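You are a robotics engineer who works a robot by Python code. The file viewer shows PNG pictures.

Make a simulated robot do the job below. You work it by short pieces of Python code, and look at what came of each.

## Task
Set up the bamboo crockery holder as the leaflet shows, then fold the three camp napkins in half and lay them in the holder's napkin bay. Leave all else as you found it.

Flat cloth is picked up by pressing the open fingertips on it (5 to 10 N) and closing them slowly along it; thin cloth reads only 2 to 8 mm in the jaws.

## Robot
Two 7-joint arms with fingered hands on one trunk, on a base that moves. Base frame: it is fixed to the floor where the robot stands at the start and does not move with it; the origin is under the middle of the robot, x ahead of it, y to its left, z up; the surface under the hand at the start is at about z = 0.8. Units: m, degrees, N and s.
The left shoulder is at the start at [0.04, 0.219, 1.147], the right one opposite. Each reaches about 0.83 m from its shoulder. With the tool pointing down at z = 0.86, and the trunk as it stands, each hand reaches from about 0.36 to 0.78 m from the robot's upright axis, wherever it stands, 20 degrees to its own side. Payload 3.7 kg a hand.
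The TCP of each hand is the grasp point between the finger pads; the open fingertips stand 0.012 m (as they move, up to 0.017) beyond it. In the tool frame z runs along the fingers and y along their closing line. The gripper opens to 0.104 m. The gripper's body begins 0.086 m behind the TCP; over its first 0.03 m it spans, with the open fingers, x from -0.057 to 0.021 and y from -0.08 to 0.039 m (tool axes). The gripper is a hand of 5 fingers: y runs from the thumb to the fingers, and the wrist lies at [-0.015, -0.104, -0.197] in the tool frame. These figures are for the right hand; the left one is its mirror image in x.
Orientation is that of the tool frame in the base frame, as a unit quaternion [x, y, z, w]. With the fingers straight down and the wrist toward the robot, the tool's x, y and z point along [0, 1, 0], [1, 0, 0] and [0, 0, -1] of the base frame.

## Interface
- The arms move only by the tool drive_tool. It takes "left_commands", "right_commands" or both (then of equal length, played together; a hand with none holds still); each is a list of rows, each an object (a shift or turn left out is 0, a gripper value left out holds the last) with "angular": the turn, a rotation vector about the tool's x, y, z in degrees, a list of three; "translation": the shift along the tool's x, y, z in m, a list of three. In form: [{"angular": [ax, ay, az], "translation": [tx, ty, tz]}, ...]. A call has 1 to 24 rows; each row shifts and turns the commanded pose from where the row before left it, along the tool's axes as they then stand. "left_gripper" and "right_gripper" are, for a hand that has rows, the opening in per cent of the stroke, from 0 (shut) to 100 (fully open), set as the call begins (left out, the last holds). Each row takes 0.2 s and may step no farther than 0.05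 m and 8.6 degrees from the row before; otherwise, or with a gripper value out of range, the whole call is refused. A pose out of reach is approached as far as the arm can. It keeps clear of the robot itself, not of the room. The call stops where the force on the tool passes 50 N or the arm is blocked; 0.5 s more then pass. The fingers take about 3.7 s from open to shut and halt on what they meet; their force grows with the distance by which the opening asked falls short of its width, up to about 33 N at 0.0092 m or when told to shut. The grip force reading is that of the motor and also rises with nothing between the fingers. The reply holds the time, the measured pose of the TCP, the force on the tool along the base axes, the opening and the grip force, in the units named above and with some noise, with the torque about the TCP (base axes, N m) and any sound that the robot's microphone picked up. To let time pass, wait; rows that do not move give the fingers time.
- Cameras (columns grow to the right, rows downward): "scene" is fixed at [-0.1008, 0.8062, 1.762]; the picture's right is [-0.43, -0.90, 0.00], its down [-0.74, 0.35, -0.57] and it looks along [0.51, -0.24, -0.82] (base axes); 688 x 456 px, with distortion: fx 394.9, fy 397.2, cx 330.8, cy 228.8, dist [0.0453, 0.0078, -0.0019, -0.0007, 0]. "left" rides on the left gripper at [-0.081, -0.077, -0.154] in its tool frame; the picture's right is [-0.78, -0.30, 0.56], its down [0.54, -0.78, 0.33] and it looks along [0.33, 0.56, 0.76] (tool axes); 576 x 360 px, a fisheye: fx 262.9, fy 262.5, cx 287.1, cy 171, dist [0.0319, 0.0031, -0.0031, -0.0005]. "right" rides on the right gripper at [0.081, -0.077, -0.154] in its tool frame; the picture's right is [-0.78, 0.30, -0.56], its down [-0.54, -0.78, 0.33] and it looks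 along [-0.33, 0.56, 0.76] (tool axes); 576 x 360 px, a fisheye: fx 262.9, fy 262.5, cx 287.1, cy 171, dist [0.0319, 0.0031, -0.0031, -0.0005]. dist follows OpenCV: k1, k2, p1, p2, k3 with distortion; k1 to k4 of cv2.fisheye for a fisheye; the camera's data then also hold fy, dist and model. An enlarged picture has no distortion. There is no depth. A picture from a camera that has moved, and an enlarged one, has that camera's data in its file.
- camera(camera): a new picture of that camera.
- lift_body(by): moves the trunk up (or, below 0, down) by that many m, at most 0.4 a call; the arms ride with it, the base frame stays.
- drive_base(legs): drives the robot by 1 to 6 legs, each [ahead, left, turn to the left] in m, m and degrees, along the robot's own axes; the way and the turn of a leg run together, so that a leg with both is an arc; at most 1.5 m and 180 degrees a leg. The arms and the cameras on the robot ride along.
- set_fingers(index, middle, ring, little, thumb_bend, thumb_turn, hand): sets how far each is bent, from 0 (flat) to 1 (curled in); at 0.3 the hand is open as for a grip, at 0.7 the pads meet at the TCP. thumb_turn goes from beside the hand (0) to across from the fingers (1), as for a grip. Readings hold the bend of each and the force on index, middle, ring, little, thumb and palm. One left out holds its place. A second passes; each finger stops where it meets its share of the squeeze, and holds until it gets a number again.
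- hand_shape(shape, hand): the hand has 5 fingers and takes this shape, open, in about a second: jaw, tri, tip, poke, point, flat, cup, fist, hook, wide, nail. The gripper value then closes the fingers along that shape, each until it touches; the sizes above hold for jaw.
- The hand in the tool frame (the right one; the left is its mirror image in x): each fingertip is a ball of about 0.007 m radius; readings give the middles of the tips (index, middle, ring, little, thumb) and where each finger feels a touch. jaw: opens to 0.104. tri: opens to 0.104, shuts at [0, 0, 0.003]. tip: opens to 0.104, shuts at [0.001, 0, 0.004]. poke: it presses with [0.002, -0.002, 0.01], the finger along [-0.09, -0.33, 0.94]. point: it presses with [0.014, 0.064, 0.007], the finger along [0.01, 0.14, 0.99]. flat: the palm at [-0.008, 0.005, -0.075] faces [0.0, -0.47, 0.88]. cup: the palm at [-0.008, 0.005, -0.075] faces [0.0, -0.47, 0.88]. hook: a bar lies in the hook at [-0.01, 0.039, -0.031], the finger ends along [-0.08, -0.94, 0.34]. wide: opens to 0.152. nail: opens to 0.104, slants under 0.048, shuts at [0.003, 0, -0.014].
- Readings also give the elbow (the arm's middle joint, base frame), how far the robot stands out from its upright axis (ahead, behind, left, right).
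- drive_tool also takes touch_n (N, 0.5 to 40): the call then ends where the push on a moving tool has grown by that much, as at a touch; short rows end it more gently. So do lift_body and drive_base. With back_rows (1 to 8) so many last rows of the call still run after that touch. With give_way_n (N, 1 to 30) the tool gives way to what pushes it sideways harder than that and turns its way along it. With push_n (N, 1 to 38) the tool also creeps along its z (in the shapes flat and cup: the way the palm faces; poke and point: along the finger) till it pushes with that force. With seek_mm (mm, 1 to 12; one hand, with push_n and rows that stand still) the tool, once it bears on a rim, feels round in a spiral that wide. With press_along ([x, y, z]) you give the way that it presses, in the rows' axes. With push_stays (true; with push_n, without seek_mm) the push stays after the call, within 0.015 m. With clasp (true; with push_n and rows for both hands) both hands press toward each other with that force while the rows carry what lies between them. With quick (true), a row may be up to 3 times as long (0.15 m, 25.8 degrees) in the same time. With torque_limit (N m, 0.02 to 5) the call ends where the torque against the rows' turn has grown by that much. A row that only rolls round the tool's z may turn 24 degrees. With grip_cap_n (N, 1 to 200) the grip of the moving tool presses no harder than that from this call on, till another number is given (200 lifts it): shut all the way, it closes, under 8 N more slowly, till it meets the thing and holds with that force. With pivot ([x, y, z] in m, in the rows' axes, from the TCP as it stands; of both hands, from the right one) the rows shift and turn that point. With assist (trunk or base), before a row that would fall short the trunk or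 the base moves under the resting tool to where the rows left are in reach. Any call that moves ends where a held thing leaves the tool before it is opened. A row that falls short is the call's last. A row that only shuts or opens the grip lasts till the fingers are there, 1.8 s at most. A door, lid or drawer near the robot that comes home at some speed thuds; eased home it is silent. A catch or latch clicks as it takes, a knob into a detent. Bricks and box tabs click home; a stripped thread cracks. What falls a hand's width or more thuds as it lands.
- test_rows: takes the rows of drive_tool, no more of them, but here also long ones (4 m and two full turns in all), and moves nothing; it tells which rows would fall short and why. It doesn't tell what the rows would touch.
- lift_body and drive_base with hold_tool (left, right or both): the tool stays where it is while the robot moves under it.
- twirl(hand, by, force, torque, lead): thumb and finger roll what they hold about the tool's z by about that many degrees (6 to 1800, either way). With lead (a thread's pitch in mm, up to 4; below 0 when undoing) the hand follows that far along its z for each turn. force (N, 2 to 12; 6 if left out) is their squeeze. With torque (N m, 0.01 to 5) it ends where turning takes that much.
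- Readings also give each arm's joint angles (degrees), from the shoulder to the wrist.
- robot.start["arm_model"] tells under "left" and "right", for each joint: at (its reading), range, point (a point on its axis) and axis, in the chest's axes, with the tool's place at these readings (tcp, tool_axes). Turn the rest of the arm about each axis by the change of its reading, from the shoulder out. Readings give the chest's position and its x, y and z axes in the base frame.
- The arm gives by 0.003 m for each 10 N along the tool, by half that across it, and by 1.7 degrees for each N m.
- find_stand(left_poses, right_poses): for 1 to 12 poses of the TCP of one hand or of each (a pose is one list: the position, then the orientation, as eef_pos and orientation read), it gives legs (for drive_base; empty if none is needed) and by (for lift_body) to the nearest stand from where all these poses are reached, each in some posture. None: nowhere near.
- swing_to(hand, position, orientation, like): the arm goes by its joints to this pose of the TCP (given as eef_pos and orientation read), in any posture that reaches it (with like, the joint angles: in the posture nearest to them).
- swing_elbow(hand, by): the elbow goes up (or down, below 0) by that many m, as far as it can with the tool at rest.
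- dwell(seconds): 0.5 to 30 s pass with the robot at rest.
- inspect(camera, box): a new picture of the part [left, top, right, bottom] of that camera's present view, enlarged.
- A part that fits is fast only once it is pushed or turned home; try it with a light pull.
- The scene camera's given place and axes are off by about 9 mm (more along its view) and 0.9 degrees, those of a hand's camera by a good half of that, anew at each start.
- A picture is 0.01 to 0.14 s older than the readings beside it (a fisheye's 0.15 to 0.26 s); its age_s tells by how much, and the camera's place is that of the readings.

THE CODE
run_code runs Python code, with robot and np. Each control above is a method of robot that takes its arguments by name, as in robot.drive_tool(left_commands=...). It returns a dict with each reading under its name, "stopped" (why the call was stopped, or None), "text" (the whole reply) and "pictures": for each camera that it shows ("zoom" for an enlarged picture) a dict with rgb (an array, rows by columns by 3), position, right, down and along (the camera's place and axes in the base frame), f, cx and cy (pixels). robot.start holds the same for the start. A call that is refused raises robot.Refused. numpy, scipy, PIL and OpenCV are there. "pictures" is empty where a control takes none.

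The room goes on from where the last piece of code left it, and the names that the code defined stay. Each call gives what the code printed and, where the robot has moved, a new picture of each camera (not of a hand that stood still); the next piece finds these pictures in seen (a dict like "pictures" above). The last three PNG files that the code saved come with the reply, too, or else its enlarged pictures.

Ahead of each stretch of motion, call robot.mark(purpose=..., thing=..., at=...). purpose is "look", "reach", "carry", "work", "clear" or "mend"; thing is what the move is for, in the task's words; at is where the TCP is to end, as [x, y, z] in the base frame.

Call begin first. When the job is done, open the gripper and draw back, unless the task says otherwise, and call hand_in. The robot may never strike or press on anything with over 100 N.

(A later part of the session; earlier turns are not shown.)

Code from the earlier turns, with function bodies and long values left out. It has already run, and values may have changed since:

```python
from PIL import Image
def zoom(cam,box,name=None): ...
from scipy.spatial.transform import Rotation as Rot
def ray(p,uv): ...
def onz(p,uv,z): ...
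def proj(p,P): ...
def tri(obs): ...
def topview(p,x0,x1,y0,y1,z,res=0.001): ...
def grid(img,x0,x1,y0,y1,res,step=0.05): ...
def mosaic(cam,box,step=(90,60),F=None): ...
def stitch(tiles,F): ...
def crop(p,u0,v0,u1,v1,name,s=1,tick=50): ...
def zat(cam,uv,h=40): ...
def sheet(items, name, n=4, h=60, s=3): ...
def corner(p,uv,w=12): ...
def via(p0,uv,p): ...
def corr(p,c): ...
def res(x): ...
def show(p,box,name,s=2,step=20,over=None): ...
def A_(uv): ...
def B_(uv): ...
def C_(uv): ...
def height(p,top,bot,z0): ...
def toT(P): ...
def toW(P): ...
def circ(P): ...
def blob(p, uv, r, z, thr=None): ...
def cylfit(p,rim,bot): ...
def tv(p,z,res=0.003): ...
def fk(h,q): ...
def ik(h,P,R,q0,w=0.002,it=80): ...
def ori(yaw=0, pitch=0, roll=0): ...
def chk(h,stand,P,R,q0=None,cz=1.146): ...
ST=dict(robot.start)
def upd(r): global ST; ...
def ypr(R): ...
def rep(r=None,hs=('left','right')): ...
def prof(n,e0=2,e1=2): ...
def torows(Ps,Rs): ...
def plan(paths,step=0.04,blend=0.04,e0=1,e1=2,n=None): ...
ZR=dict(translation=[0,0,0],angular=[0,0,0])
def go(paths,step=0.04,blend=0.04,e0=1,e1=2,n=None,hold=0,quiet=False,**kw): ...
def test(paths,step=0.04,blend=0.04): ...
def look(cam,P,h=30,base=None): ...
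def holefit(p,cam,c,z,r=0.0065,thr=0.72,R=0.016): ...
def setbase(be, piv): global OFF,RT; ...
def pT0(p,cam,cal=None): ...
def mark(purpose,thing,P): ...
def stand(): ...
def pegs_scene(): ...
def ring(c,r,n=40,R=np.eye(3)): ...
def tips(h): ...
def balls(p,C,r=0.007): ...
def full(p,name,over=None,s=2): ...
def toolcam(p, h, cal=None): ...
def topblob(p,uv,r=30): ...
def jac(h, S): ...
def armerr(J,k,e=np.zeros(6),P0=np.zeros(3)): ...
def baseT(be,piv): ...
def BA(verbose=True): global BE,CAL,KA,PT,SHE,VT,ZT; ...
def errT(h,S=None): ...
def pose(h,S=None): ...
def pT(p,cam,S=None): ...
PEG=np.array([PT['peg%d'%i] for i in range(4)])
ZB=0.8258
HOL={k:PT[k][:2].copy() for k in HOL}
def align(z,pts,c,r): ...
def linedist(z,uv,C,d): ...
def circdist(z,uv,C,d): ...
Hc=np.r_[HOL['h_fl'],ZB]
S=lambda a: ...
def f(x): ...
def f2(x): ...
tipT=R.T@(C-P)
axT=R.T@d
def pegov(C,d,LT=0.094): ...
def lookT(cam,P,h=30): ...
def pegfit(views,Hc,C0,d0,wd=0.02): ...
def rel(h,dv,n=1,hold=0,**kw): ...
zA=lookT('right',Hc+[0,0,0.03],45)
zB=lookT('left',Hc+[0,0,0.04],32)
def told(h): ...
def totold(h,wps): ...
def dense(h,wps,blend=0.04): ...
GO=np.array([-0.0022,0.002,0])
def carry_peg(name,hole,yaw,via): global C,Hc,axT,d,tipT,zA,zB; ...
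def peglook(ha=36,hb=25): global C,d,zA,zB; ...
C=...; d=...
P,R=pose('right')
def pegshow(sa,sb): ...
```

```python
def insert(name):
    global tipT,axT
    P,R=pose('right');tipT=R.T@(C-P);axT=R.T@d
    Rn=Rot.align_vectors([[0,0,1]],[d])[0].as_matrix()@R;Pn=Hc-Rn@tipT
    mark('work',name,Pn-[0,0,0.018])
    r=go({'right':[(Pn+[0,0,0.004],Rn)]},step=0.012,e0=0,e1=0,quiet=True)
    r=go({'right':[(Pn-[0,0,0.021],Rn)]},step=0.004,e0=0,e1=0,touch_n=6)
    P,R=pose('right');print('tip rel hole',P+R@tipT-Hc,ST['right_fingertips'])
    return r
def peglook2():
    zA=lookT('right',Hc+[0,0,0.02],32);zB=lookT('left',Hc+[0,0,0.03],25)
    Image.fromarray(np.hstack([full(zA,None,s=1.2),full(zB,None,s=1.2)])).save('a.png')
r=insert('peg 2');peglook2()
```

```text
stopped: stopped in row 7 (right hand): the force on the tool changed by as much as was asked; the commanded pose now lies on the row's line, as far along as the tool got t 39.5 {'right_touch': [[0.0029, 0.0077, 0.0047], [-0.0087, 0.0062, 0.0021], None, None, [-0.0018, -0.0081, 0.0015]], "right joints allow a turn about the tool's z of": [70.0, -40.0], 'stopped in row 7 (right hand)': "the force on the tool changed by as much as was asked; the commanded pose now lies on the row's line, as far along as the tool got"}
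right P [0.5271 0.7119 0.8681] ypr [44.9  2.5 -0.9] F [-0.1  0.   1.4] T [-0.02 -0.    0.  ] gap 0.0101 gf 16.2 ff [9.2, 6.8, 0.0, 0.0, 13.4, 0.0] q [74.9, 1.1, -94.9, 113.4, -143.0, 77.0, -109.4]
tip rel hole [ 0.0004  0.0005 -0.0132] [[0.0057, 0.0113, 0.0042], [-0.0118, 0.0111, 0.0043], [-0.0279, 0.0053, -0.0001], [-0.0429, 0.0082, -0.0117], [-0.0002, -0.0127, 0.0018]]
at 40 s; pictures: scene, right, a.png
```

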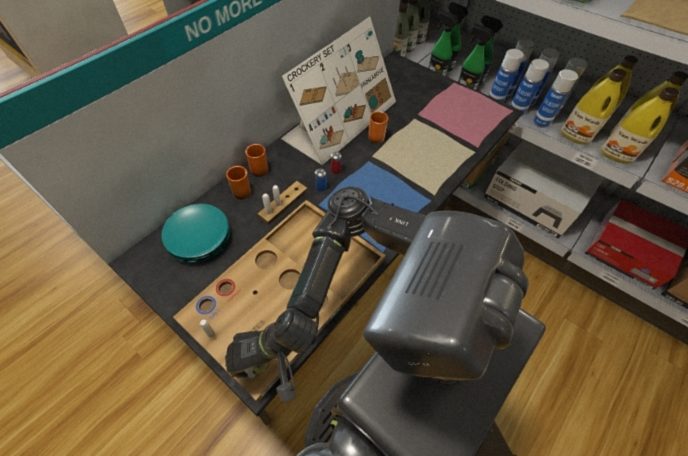

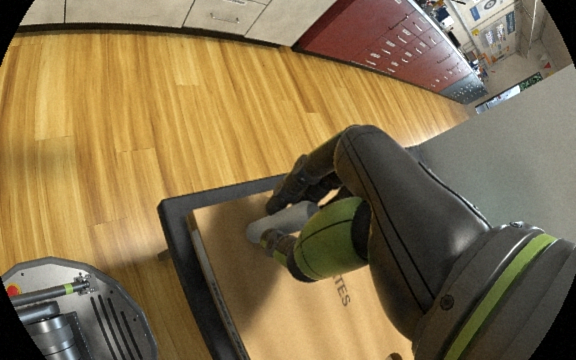

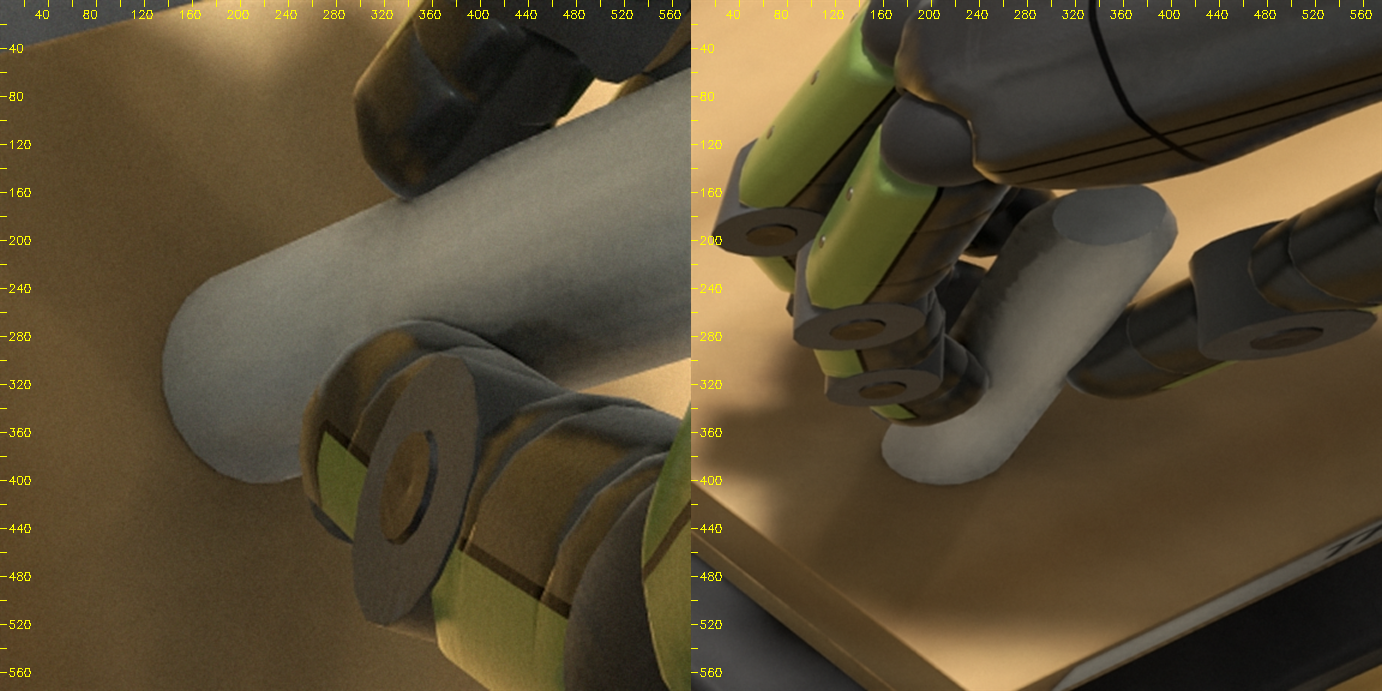

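```python
P1,R=pose('right');zb0=lookT('left',Hc+[0,0,0.03],25)
r=upd(robot.drive_tool(right_commands=[ZR]*8,push_n=15));rep(r,['right']);print(pose('right')[0]-P1,ST['right_fingertips'])
zb1=lookT('left',Hc+[0,0,0.03],25)
ov=pegov(Hc-[0,0,0.018],np.array([0,0,1.]));ims=[]
for z in (zb0,zb1):
    q=dict(z);q['position']=z['position']+[0.001,0.0012,0];ims.append(full(q,None,ov,s=1.25))
Image.fromarray(np.hstack(ims)).save('a.png')
```

```text
stopped: None t 41.4 {'left_mean force': [-0.07, 0.07, -0.06], 'right_mean force': [0.31, -0.65, 12.8], 'right_touch': [[0.0029, 0.0084, 0.0046], [-0.0085, 0.0082, 0.0049], None, None, [-0.0011, -0.0081, 0.0022]], "right joints allow a turn about the tool's z of": [70.0, -40.0]}
right P [0.5276 0.7129 0.8673] ypr [44.9  2.9 -0.9] F [-0.  -0.8 15.5] T [-0.08 -0.02 -0.03] gap 0.0098 gf 16.6 ff [11.5, 11.2, 0.0, 0.0, 15.4, 0.0] q [74.7, 1.0, -95.2, 113.1, -143.8, 76.6, -109.3]
[ 0.0005  0.001  -0.0008] [[0.0057, 0.0113, 0.0042], [-0.0109, 0.0112, 0.0038], [-0.0279, 0.0053, -0.0001], [-0.0429, 0.0082, -0.0117], [0.0, -0.0136, 0.0016]]
at 41 s; pictures: scene, a.png
```

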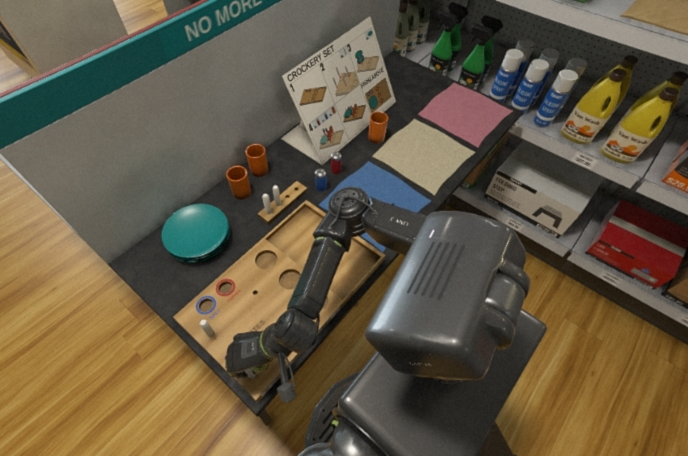

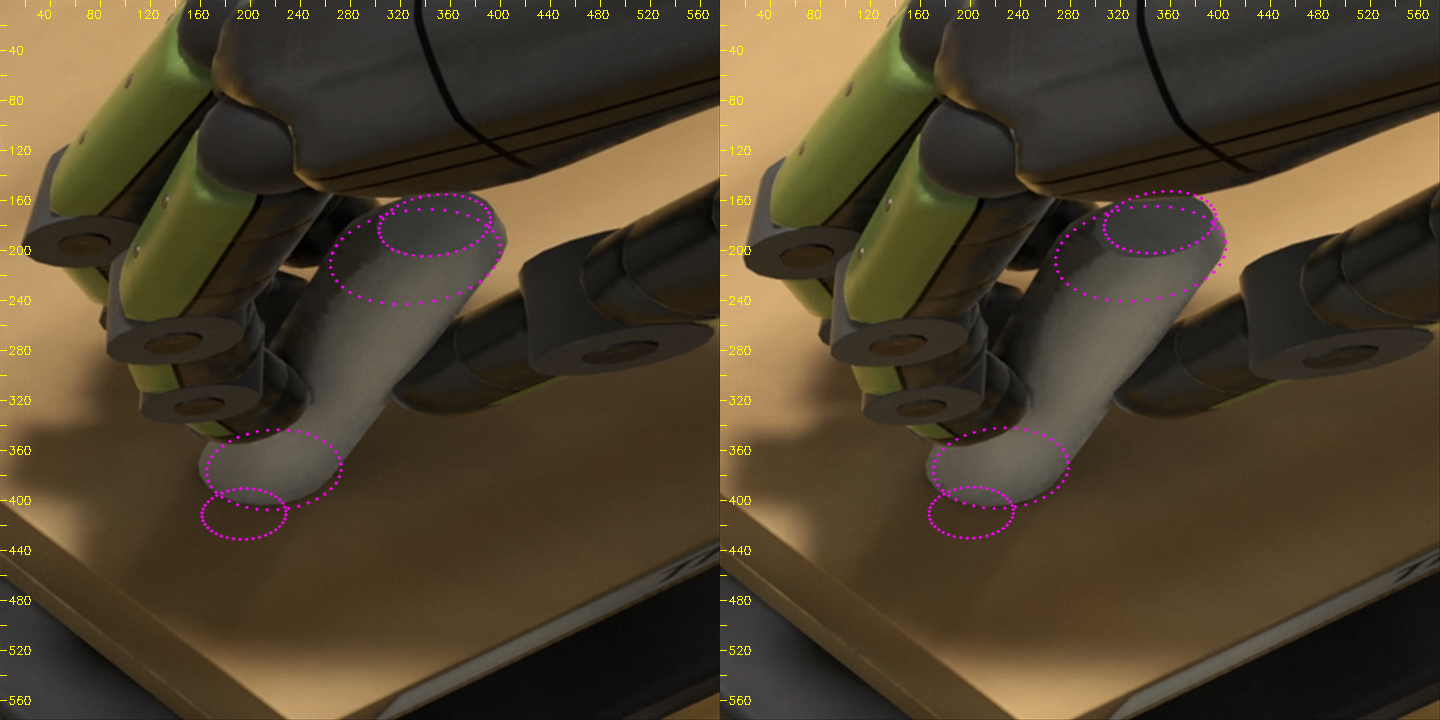

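```python
P,R=pose('right');print('shoulder by hand',P+R@(tipT+0.018*axT)-Hc)
z=lookT('right',Hc+[0,0,0.01],25);z['rgb']=np.clip(z['rgb']*1.6,0,255).astype(np.uint8)
im1=full(z,None,[ring(Hc,0.0088,60),ring(Hc+[0,0,0.0045],0.0088,20)],s=1.2)
z=lookT('left',Hc+[0,0,0.01],20);z['position']=z['position']+[0.001,0.0012,0];z['rgb']=np.clip(z['rgb']*1.6,0,255).astype(np.uint8)
im2=full(z,None,[ring(Hc,0.0088,60),ring(Hc+[0,0,0.0045],0.0088,20)],s=1.2)
Image.fromarray(np.hstack([im1,im2])).save('a.png')
H1=np.r_[HOL['h_fl'],ZB]
z=lookT('scene',(Hc+H1)/2+[0,0,0.03],38)
full(z,'b.png',[ring(Hc,0.0088,30),ring(H1,0.0088,30),ring(H1+[0,0,0.076],0.0056,20)],s=2)
z=lookT('right',H1+[0,0,0.03],50);full(z,'c.png',[ring(H1,0.0088,30),ring(H1+[0,0,0.076],0.0056,20)],s=1);
```

```text
shoulder by hand [0.001  0.0018 0.004 ]
at 41 s; pictures: a.png, b.png, c.png
```

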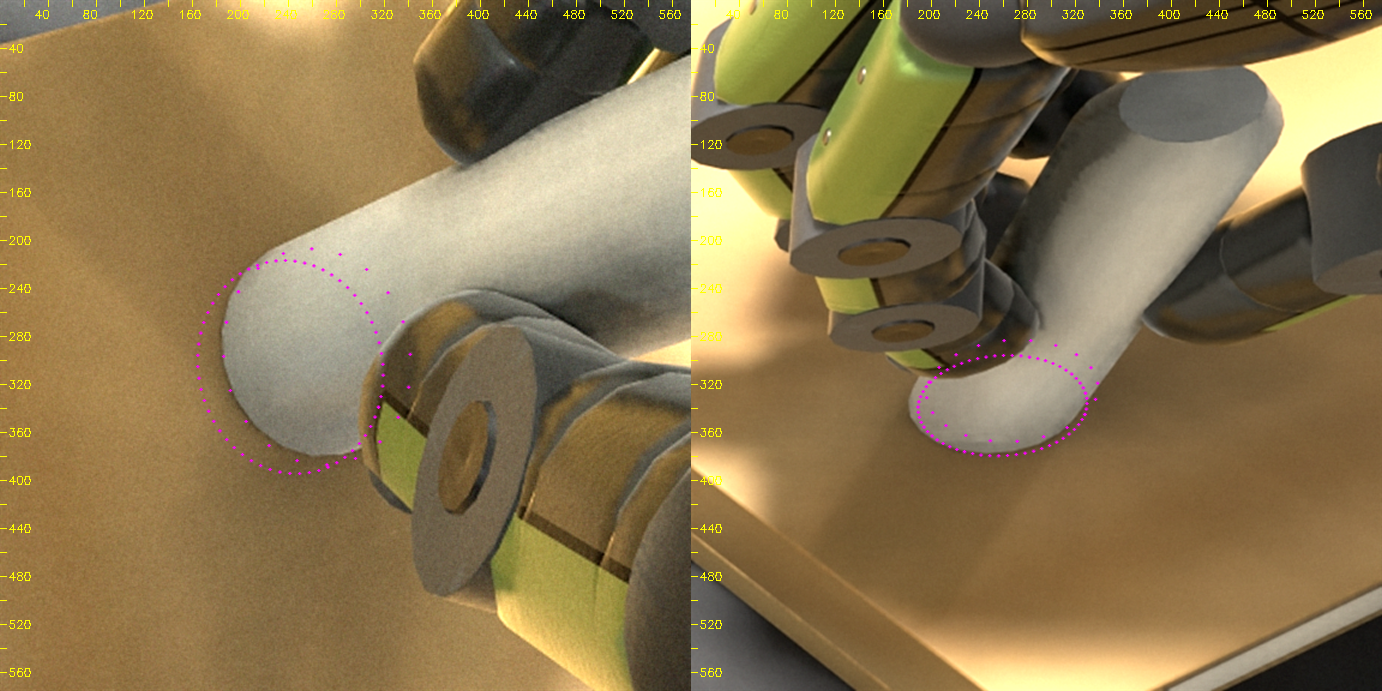

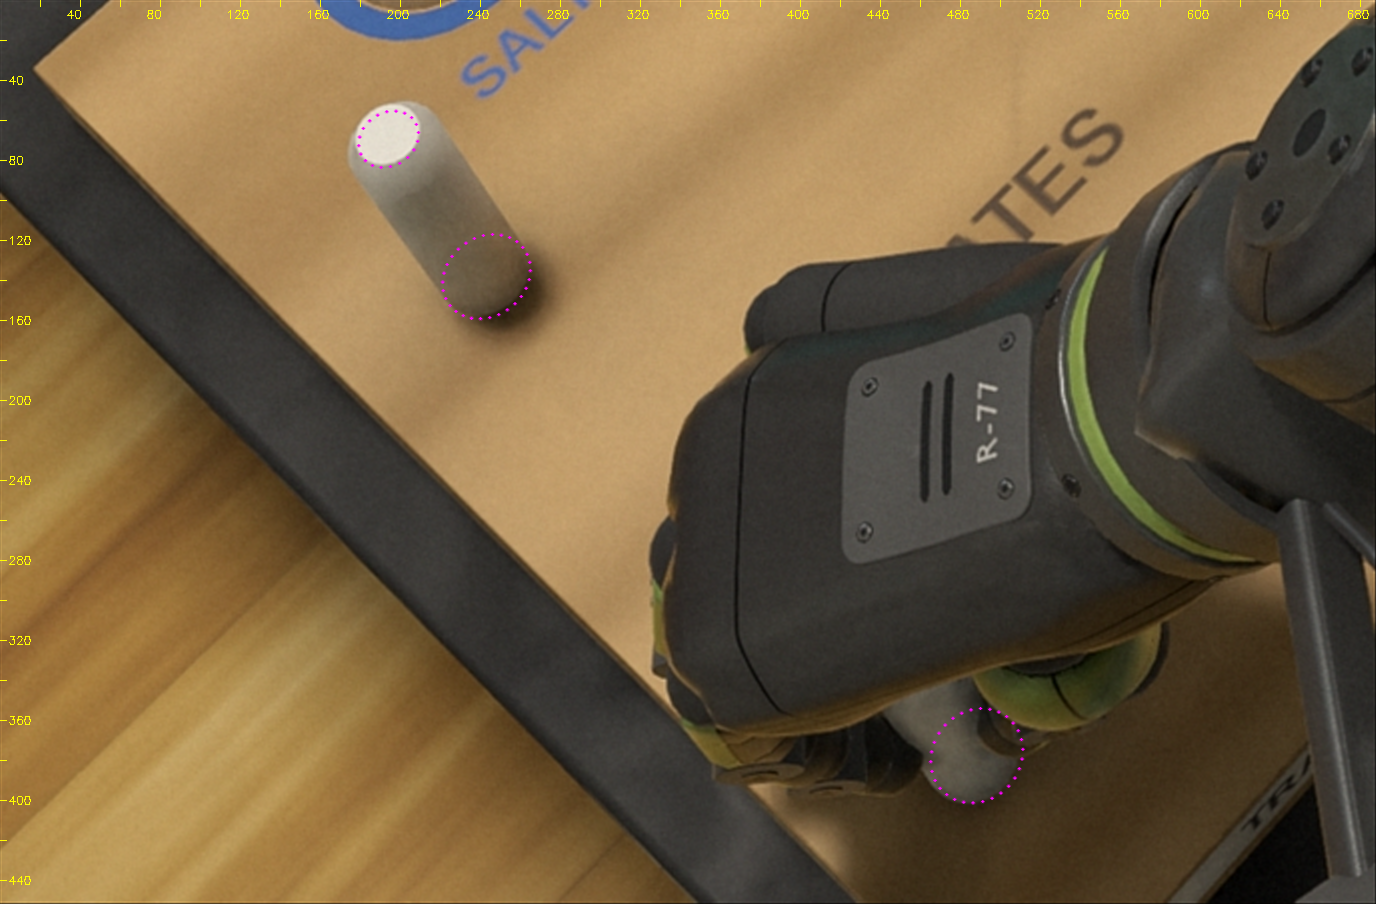

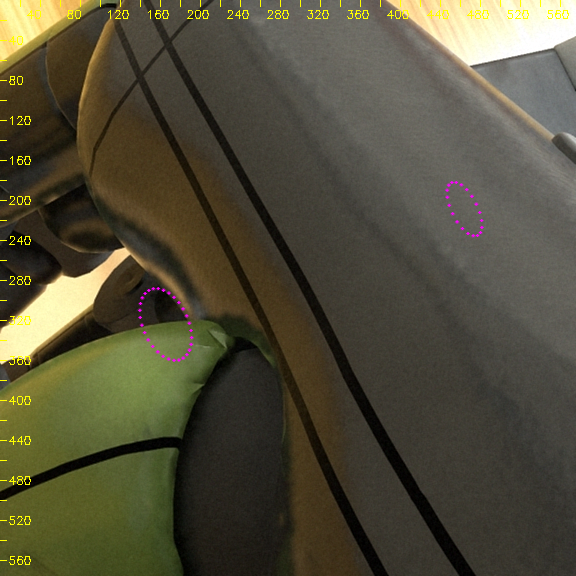

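```python
P2=pose('right')[0]
r=rel('right',[0,0,0.010],5,hold=2,touch_n=20);print(pose('right')[0]-P2,ST['right_fingertips'])
z=lookT('left',Hc+[0,0,0.01],20);z['position']=z['position']+[0.001,0.0012,0];z['rgb']=np.clip(z['rgb']*1.6,0,255).astype(np.uint8)
full(z,'a.png',[ring(Hc,0.0088,60),ring(Hc+[0,0,0.0045],0.0088,20)],s=1.2);
```

```text
stopped: None t 43.2 {'left_mean force': [-0.15, -0.05, -0.1], 'right_mean force': [-0.21, 0.1, -0.49], 'right_touch': [[0.0034, 0.0071, 0.004], [-0.0075, 0.0064, 0.0047], None, None, [-0.0026, -0.0082, 0.0031]], "right joints allow a turn about the tool's z of": [70.0, -40.0]}
right P [0.5274 0.7115 0.8694] ypr [45.   2.6 -0.9] F [-0.2  0.1 -0.6] T [ 0.02 -0.01  0.  ] gap 0.0094 gf 15.0 ff [7.9, 6.0, 0.0, 0.0, 10.7, 0.1] q [75.2, 1.1, -95.0, 113.5, -143.0, 76.9, -109.2]
[-0.0002 -0.0014  0.002 ] [[0.006, 0.0098, 0.0045], [-0.0125, 0.011, 0.0038], [-0.0279, 0.0053, -0.0001], [-0.0429, 0.0082, -0.0117], [0.0, -0.0136, 0.0016]]
at 43 s; pictures: scene, a.png
```

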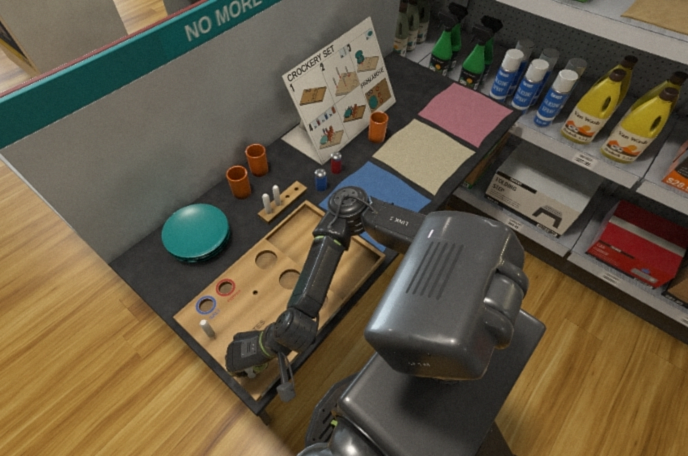

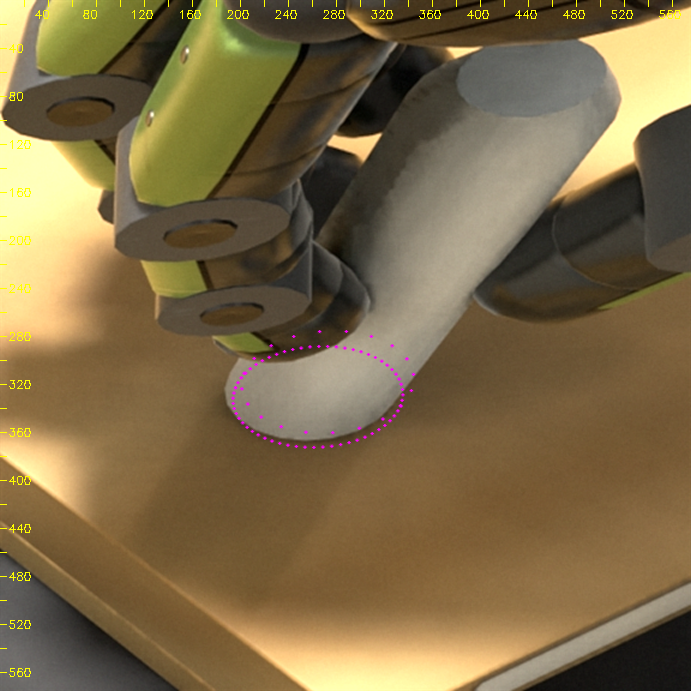

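```python
P1,R=pose('right')
r=upd(robot.drive_tool(right_commands=[ZR]*7,push_n=28));rep(r,['right']);print(pose('right')[0]-P1,ST['right_fingertips'])
z=lookT('left',Hc+[0,0,0.01],20);z['position']=z['position']+[0.001,0.0012,0];z['rgb']=np.clip(z['rgb']*1.6,0,255).astype(np.uint8)
full(z,'a.png',[ring(Hc,0.0088,60),ring(Hc+[0,0,0.0045],0.0088,20)],s=1.2);print(r['text'][-300:])
```

```text
stopped: None t 44.8 {'left_mean force': [-0.12, 0.06, -0.19], 'right_mean force': [0.69, -2.48, 18.81], 'right_touch': [[0.003, 0.0074, 0.003], [-0.0084, 0.0082, 0.0023], None, None, [-0.0012, -0.0081, 0.0027]], "right joints allow a turn about the tool's z of": [70.0, -50.0]}
right P [0.5277 0.7134 0.8645] ypr [45.   3.6 -1. ] F [-1.1 -4.3 26.9] T [-0.08 -0.03 -0.03] gap 0.0108 gf 20.6 ff [11.1, 12.7, 0.0, 0.0, 22.1, 0.0] q [74.6, 0.9, -95.9, 112.8, -144.7, 75.9, -108.9]
[ 0.0003  0.0019 -0.0049] [[0.0064, 0.0105, 0.0028], [-0.0114, 0.0115, 0.0024], [-0.0279, 0.0053, -0.0001], [-0.0429, 0.0082, -0.0117], [-0.0004, -0.0121, 0.0018]]
n about the tool's z of: [70.0, -50.0]
trunk travel left (down, up): [-0.384, 0.088]
robot x, y, heading: [-0.0514, 0.5857, 24.5]
stands out: [0.42, 0.36, 0.56, 0.27]
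chest position: [-0.0526, 0.5871, 1.1462]
chest axes: [[0.9111, 0.4121, 0.0017], [-0.4121, 0.9111, -0.0007], [-0.0019, -0.0001, 1.0]]
at 45 s; pictures: scene, right, a.png
```

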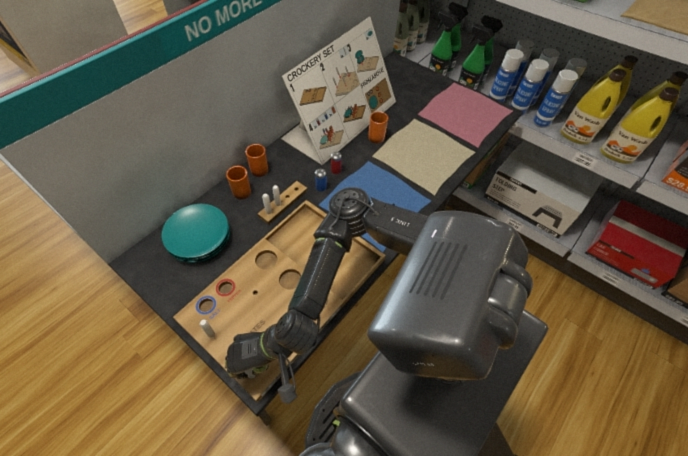

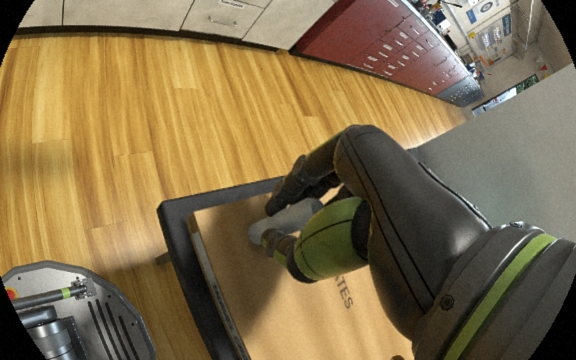

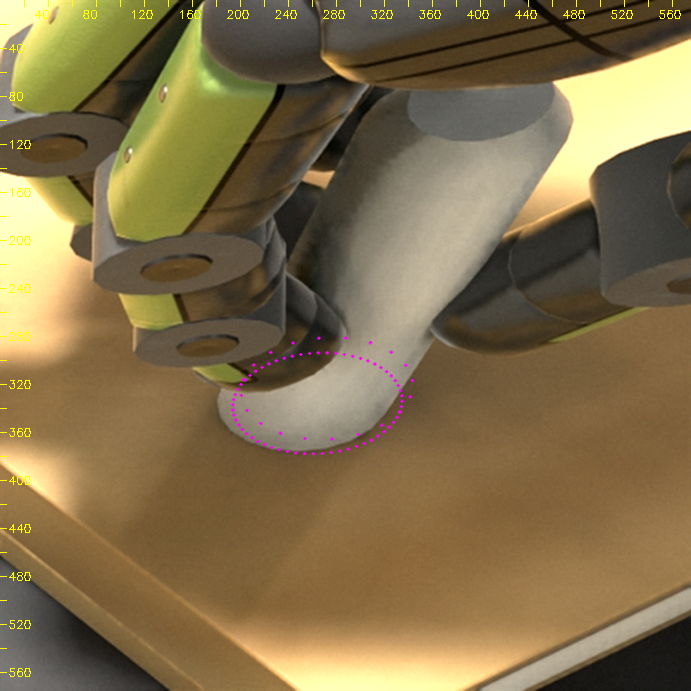

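```python
P2=pose('right')[0]
r=rel('right',[0,0,0.013],3,hold=2);print(pose('right')[0]-P2)
r=rel('right',[0,0,0.004],3,hold=2);print(pose('right')[0]-P2)
z=lookT('left',Hc+[0,0,0.01],20);z['position']=z['position']+[0.001,0.0012,0];z['rgb']=np.clip(z['rgb']*1.6,0,255).astype(np.uint8)
full(z,'a.png',[ring(Hc,0.0088,60),ring(Hc+[0,0,0.0045],0.0088,20)],s=1.2);
```

```text
stopped: None t 46.0 {'left_mean force': [-0.12, -0.03, -0.12], 'right_mean force': [-0.25, -0.52, 5.79], 'right_touch': [[0.0037, 0.0075, 0.0035], [-0.0077, 0.0087, 0.0035], None, None, [-0.0003, -0.007, 0.0023]], "right joints allow a turn about the tool's z of": [70.0, -40.0]}
right P [0.5281 0.7131 0.8661] ypr [45.1  3.  -0.6] F [-0.  -0.3  5. ] T [-0.02  0.01  0.  ] gap 0.0098 gf 16.3 ff [9.6, 9.5, 0.0, 0.0, 15.2, 0.1] q [75.0, 1.2, -95.6, 113.2, -143.7, 75.8, -108.9]
[ 0.0004 -0.0003  0.0016]
stopped: None t 47.1 {'left_mean force': [-0.09, 0.0, -0.11], 'right_mean force': [-0.04, 0.19, -0.38], 'right_touch': [[0.0039, 0.0075, 0.0038], [-0.0082, 0.0086, 0.0036], None, None, [-0.0009, -0.007, 0.0017]], "right joints allow a turn about the tool's z of": [70.0, -40.0]}
right P [0.5286 0.7121 0.8677] ypr [45.   2.9 -0.6] F [ 0.2  0.2 -0.5] T [-0.01 -0.    0.  ] gap 0.0098 gf 17.1 ff [9.7, 8.5, 0.1, 0.0, 13.6, 0.0] q [75.3, 1.3, -95.4, 113.4, -143.2, 76.0, -109.0]
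[ 0.0009 -0.0013  0.0032]
at 47 s; pictures: scene, right, a.png
```

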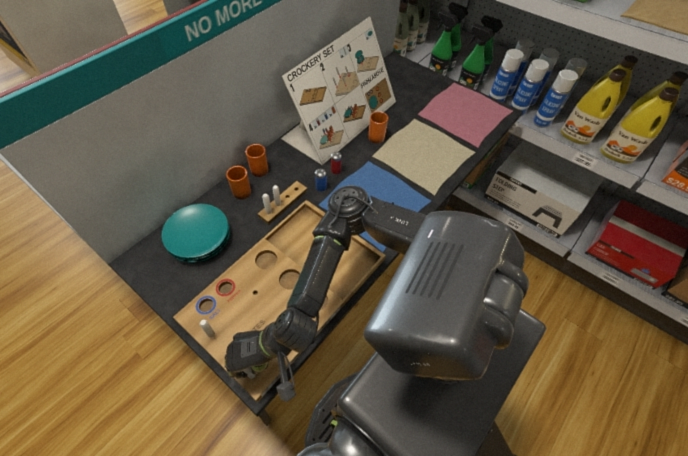

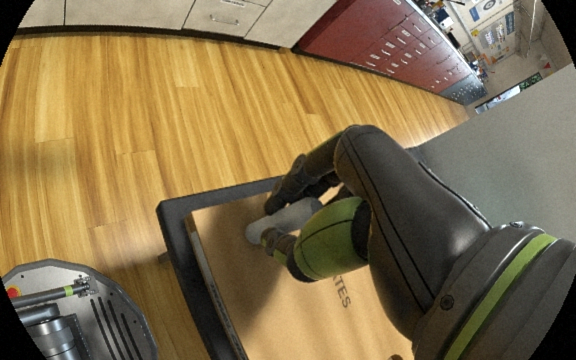

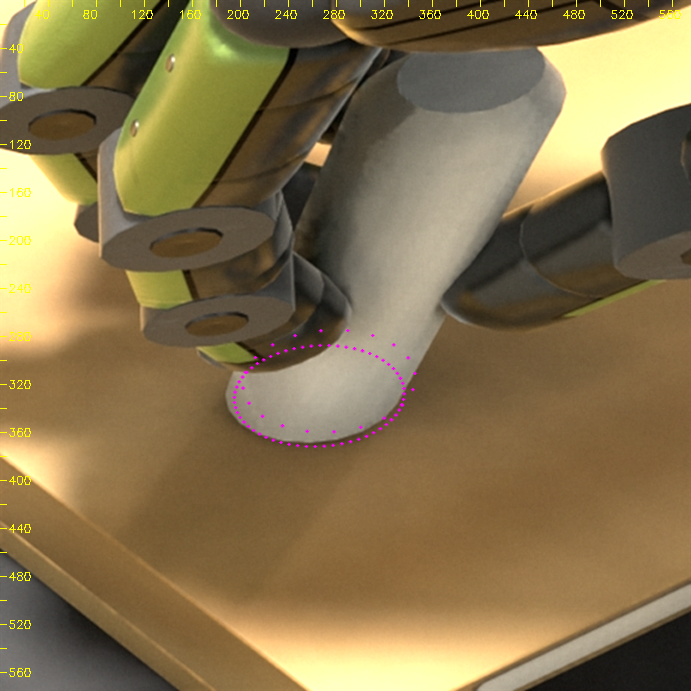

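```python
def release_peg(name,dz=-0.002):
    P,R=pose('right');mark('clear',name,P+[0,0,0.06])
    r=upd(robot.drive_tool(right_commands=[dict(translation=(R.T@[0,0,dz]).tolist(),angular=[0,0,0])]+[ZR]*3,right_gripper=42))
    return P,R
def fetch_peg(i,name,P,R,via):
    G=PEG[i]+[0.0008,0,0]-ori()@GO;mark('reach',name,[G[0],G[1],0.866])
    r=go({'right':[(P+[0,0,0.075],R)]+via+[([G[0]-0.012,G[1]+0.01,0.95],ori()),([G[0],G[1],0.922],ori())]},blend=0.025)
    return G
P,R=release_peg('peg 2')
G=fetch_peg(1,'peg 3',P,R,[([0.62,0.56,0.955],ori(30))])
z=lookT('right',PEG[1],70);full(z,'a.png',[ring(p,0.0058) for p in PEG[:2]]+balls(z,tips('right')),s=1.2)
H2=Hc.copy()
zS=lookT('scene',(H2+H1)/2+[0,0,0.03],42);full(zS,'b.png',sum([[ring(H,0.0088,30),ring(H+[0,0,0.078],0.0056,20)] for H in (H1,H2)],[]),s=2)
zL=lookT('left',(H2+H1)/2+[0,0,0.035],55);full(zL,'c.png',sum([[ring(H,0.0088,30),ring(H+[0,0,0.078],0.0056,20)] for H in (H1,H2)],[]),s=2);
```

```text
stopped: None t 52.3 {"right joints allow a turn about the tool's z of": [100.0, -20.0]}
right P [0.8357 0.3189 0.9228] ypr [ 0.1 -0.1 -0.6] F [ 0.1  0.  -0.1] T [-0.01  0.    0.  ] gap 0.043 gf 0.2 ff [0.0, 0.0, 0.0, 0.0, 0.1, 0.0] q [81.3, 40.7, -80.5, 80.8, -121.6, 64.3, -136.6]
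at 52 s; pictures: scene, right, a.png, b.png, c.png
```

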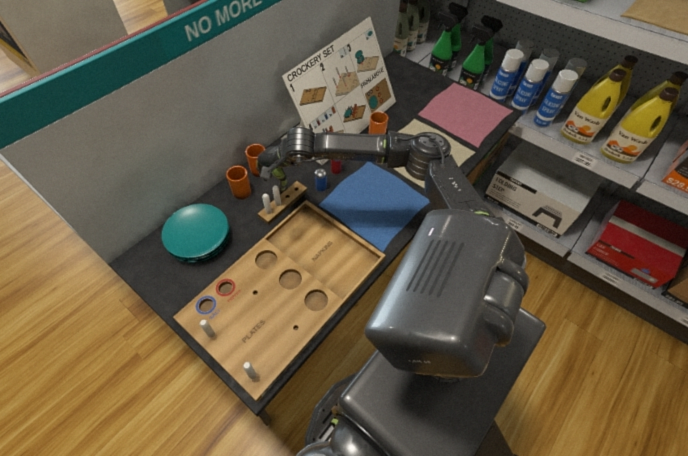

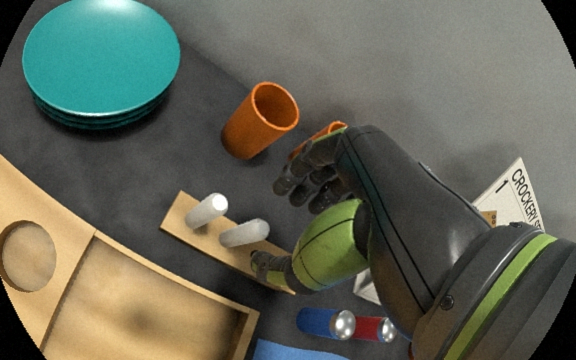

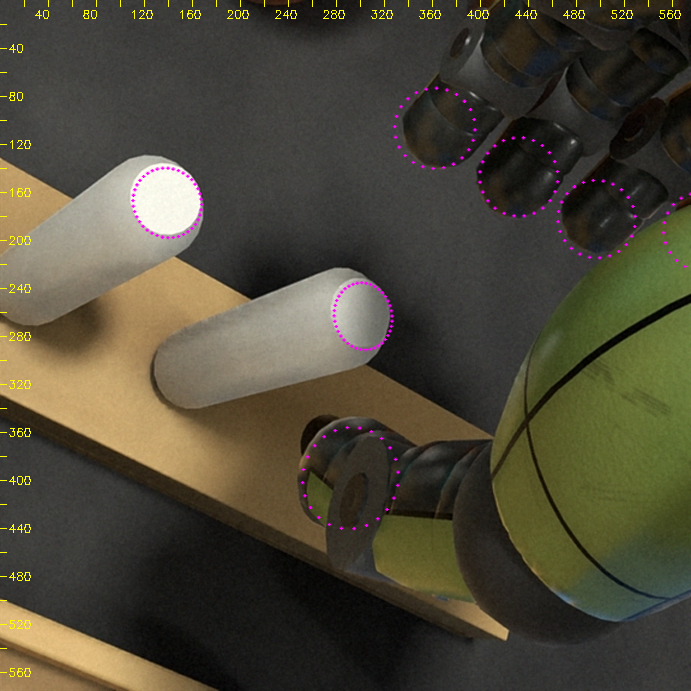

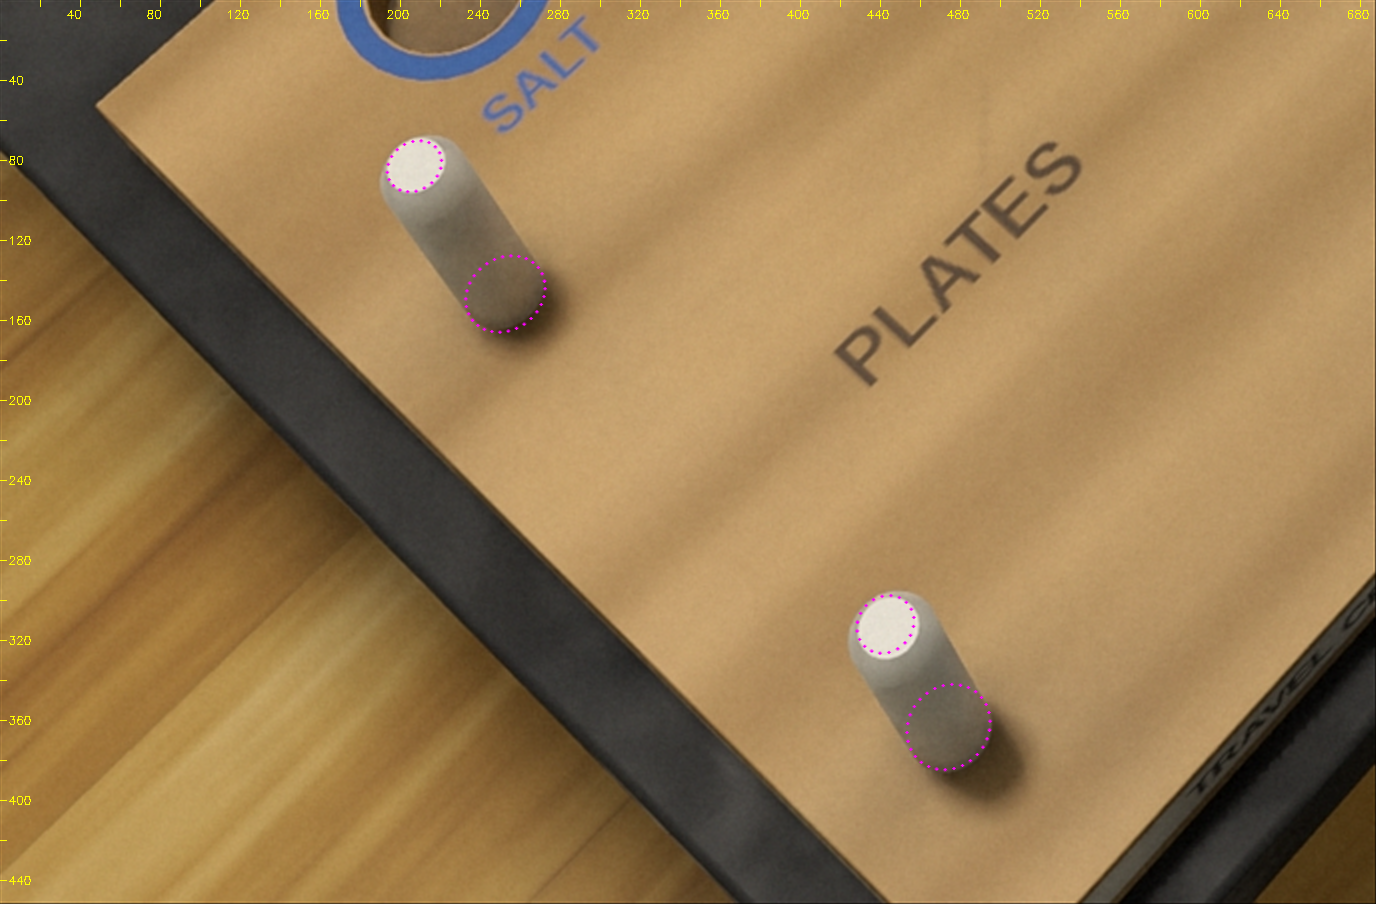

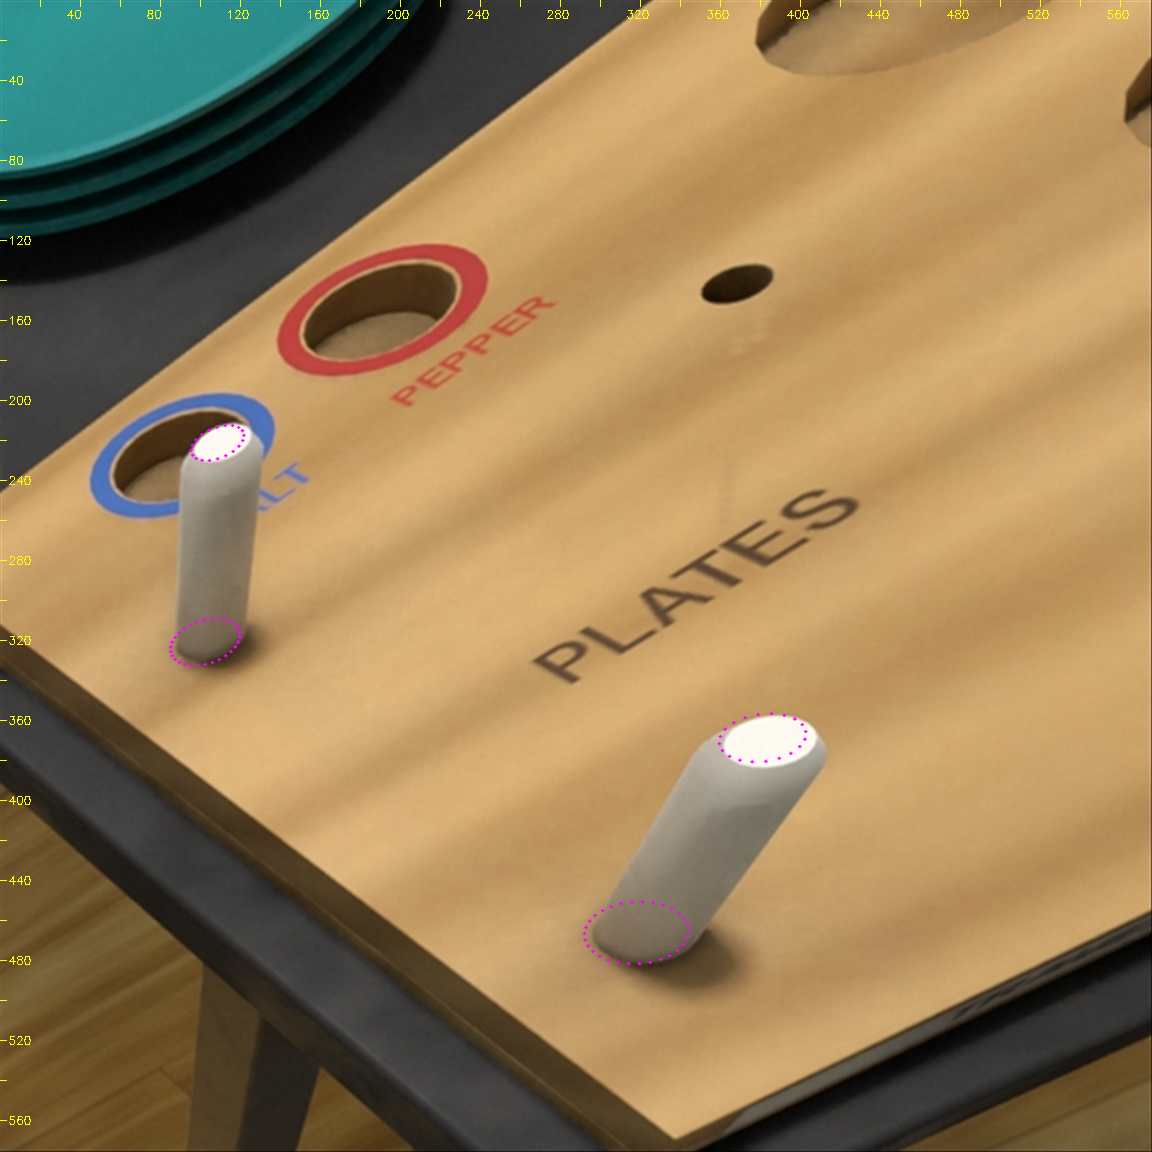

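```python
def grab_peg(G):
    r=go({'right':[([G[0],G[1],0.91],ori()),([G[0],G[1],0.866],ori())]},step=0.02,blend=0.005,quiet=True)
    r=upd(robot.drive_tool(right_commands=[ZR],right_gripper=5));rep(r,['right']);print(ST['right_fingertips'])
grab_peg(G)
if ST['right_finger_force']>12: carry_peg('peg 3','h_fr',35,[([0.75,0.38,0.925],ori(12))])
```

```text
stopped: None t 55.3 {'left_mean force': [-0.06, -0.05, -0.07], 'right_mean force': [0.04, 0.18, 0.06], 'right_touch': [[0.0033, 0.0115, 0.0042], [-0.0082, 0.01, 0.0029], None, None, [0.0005, -0.0032, 0.0021]], "right joints allow a turn about the tool's z of": [100.0, -20.0]}
right P [0.8341 0.3197 0.8658] ypr [ 0.1 -0.   0.1] F [ 0.7  0.1 -0.1] T [-0.02 -0.06 -0.01] gap 0.0122 gf 25.4 ff [10.9, 7.9, 0.0, 0.0, 18.0, 0.0] q [75.8, 40.2, -82.1, 79.4, -125.7, 58.1, -134.1]
[[0.0067, 0.0142, 0.0042], [-0.0107, 0.0152, 0.0043], [-0.0285, 0.0102, 0.0003], [-0.0434, 0.0114, -0.0118], [0.0009, -0.008, 0.0005]]
stopped: None t 56.3 {'right_touch': [[0.0034, 0.01, 0.0037], [-0.0081, 0.0106, 0.0026], None, None, [0.0004, -0.0045, 0.0027]], "right joints allow a turn about the tool's z of": [100.0, -20.0]}
right P [0.8336 0.3197 0.89  ] ypr [ 0.  -0.2  0.2] F [-0.2  0.1 -0.5] T [ 0.   -0.04  0.  ] gap 0.0113 gf 21.9 ff [11.0, 9.6, 0.0, 0.1, 16.6, 0.0] q [78.0, 40.8, -81.4, 80.6, -123.9, 60.7, -135.0]
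stopped: None t 58.8 {'right_touch': [[0.0023, 0.0091, 0.0036], [-0.008, 0.0106, 0.0035], None, None, [-0.0005, -0.0043, 0.0016]], "right joints allow a turn about the tool's z of": [330.0, -30.0]}
right P [0.6726 0.5667 0.8946] ypr [34.6  0.3  0.2] F [-0.   0.1 -0.4] T [-0.   -0.01 -0.02] gap 0.0113 gf 21.5 ff [10.8, 9.4, 0.0, 0.0, 16.6, 0.0] q [77.0, 26.1, -84.9, 108.1, -129.0, 67.0, -129.2]
[[0.0072, 0.0134, 0.0039], [-0.0111, 0.0135, 0.0043], [-0.028, 0.0095, 0.0], [-0.0429, 0.0113, -0.0123], [0.0009, -0.0084, 0.0023]]
at 59 s; pictures: scene, right, a.png, b.png
```

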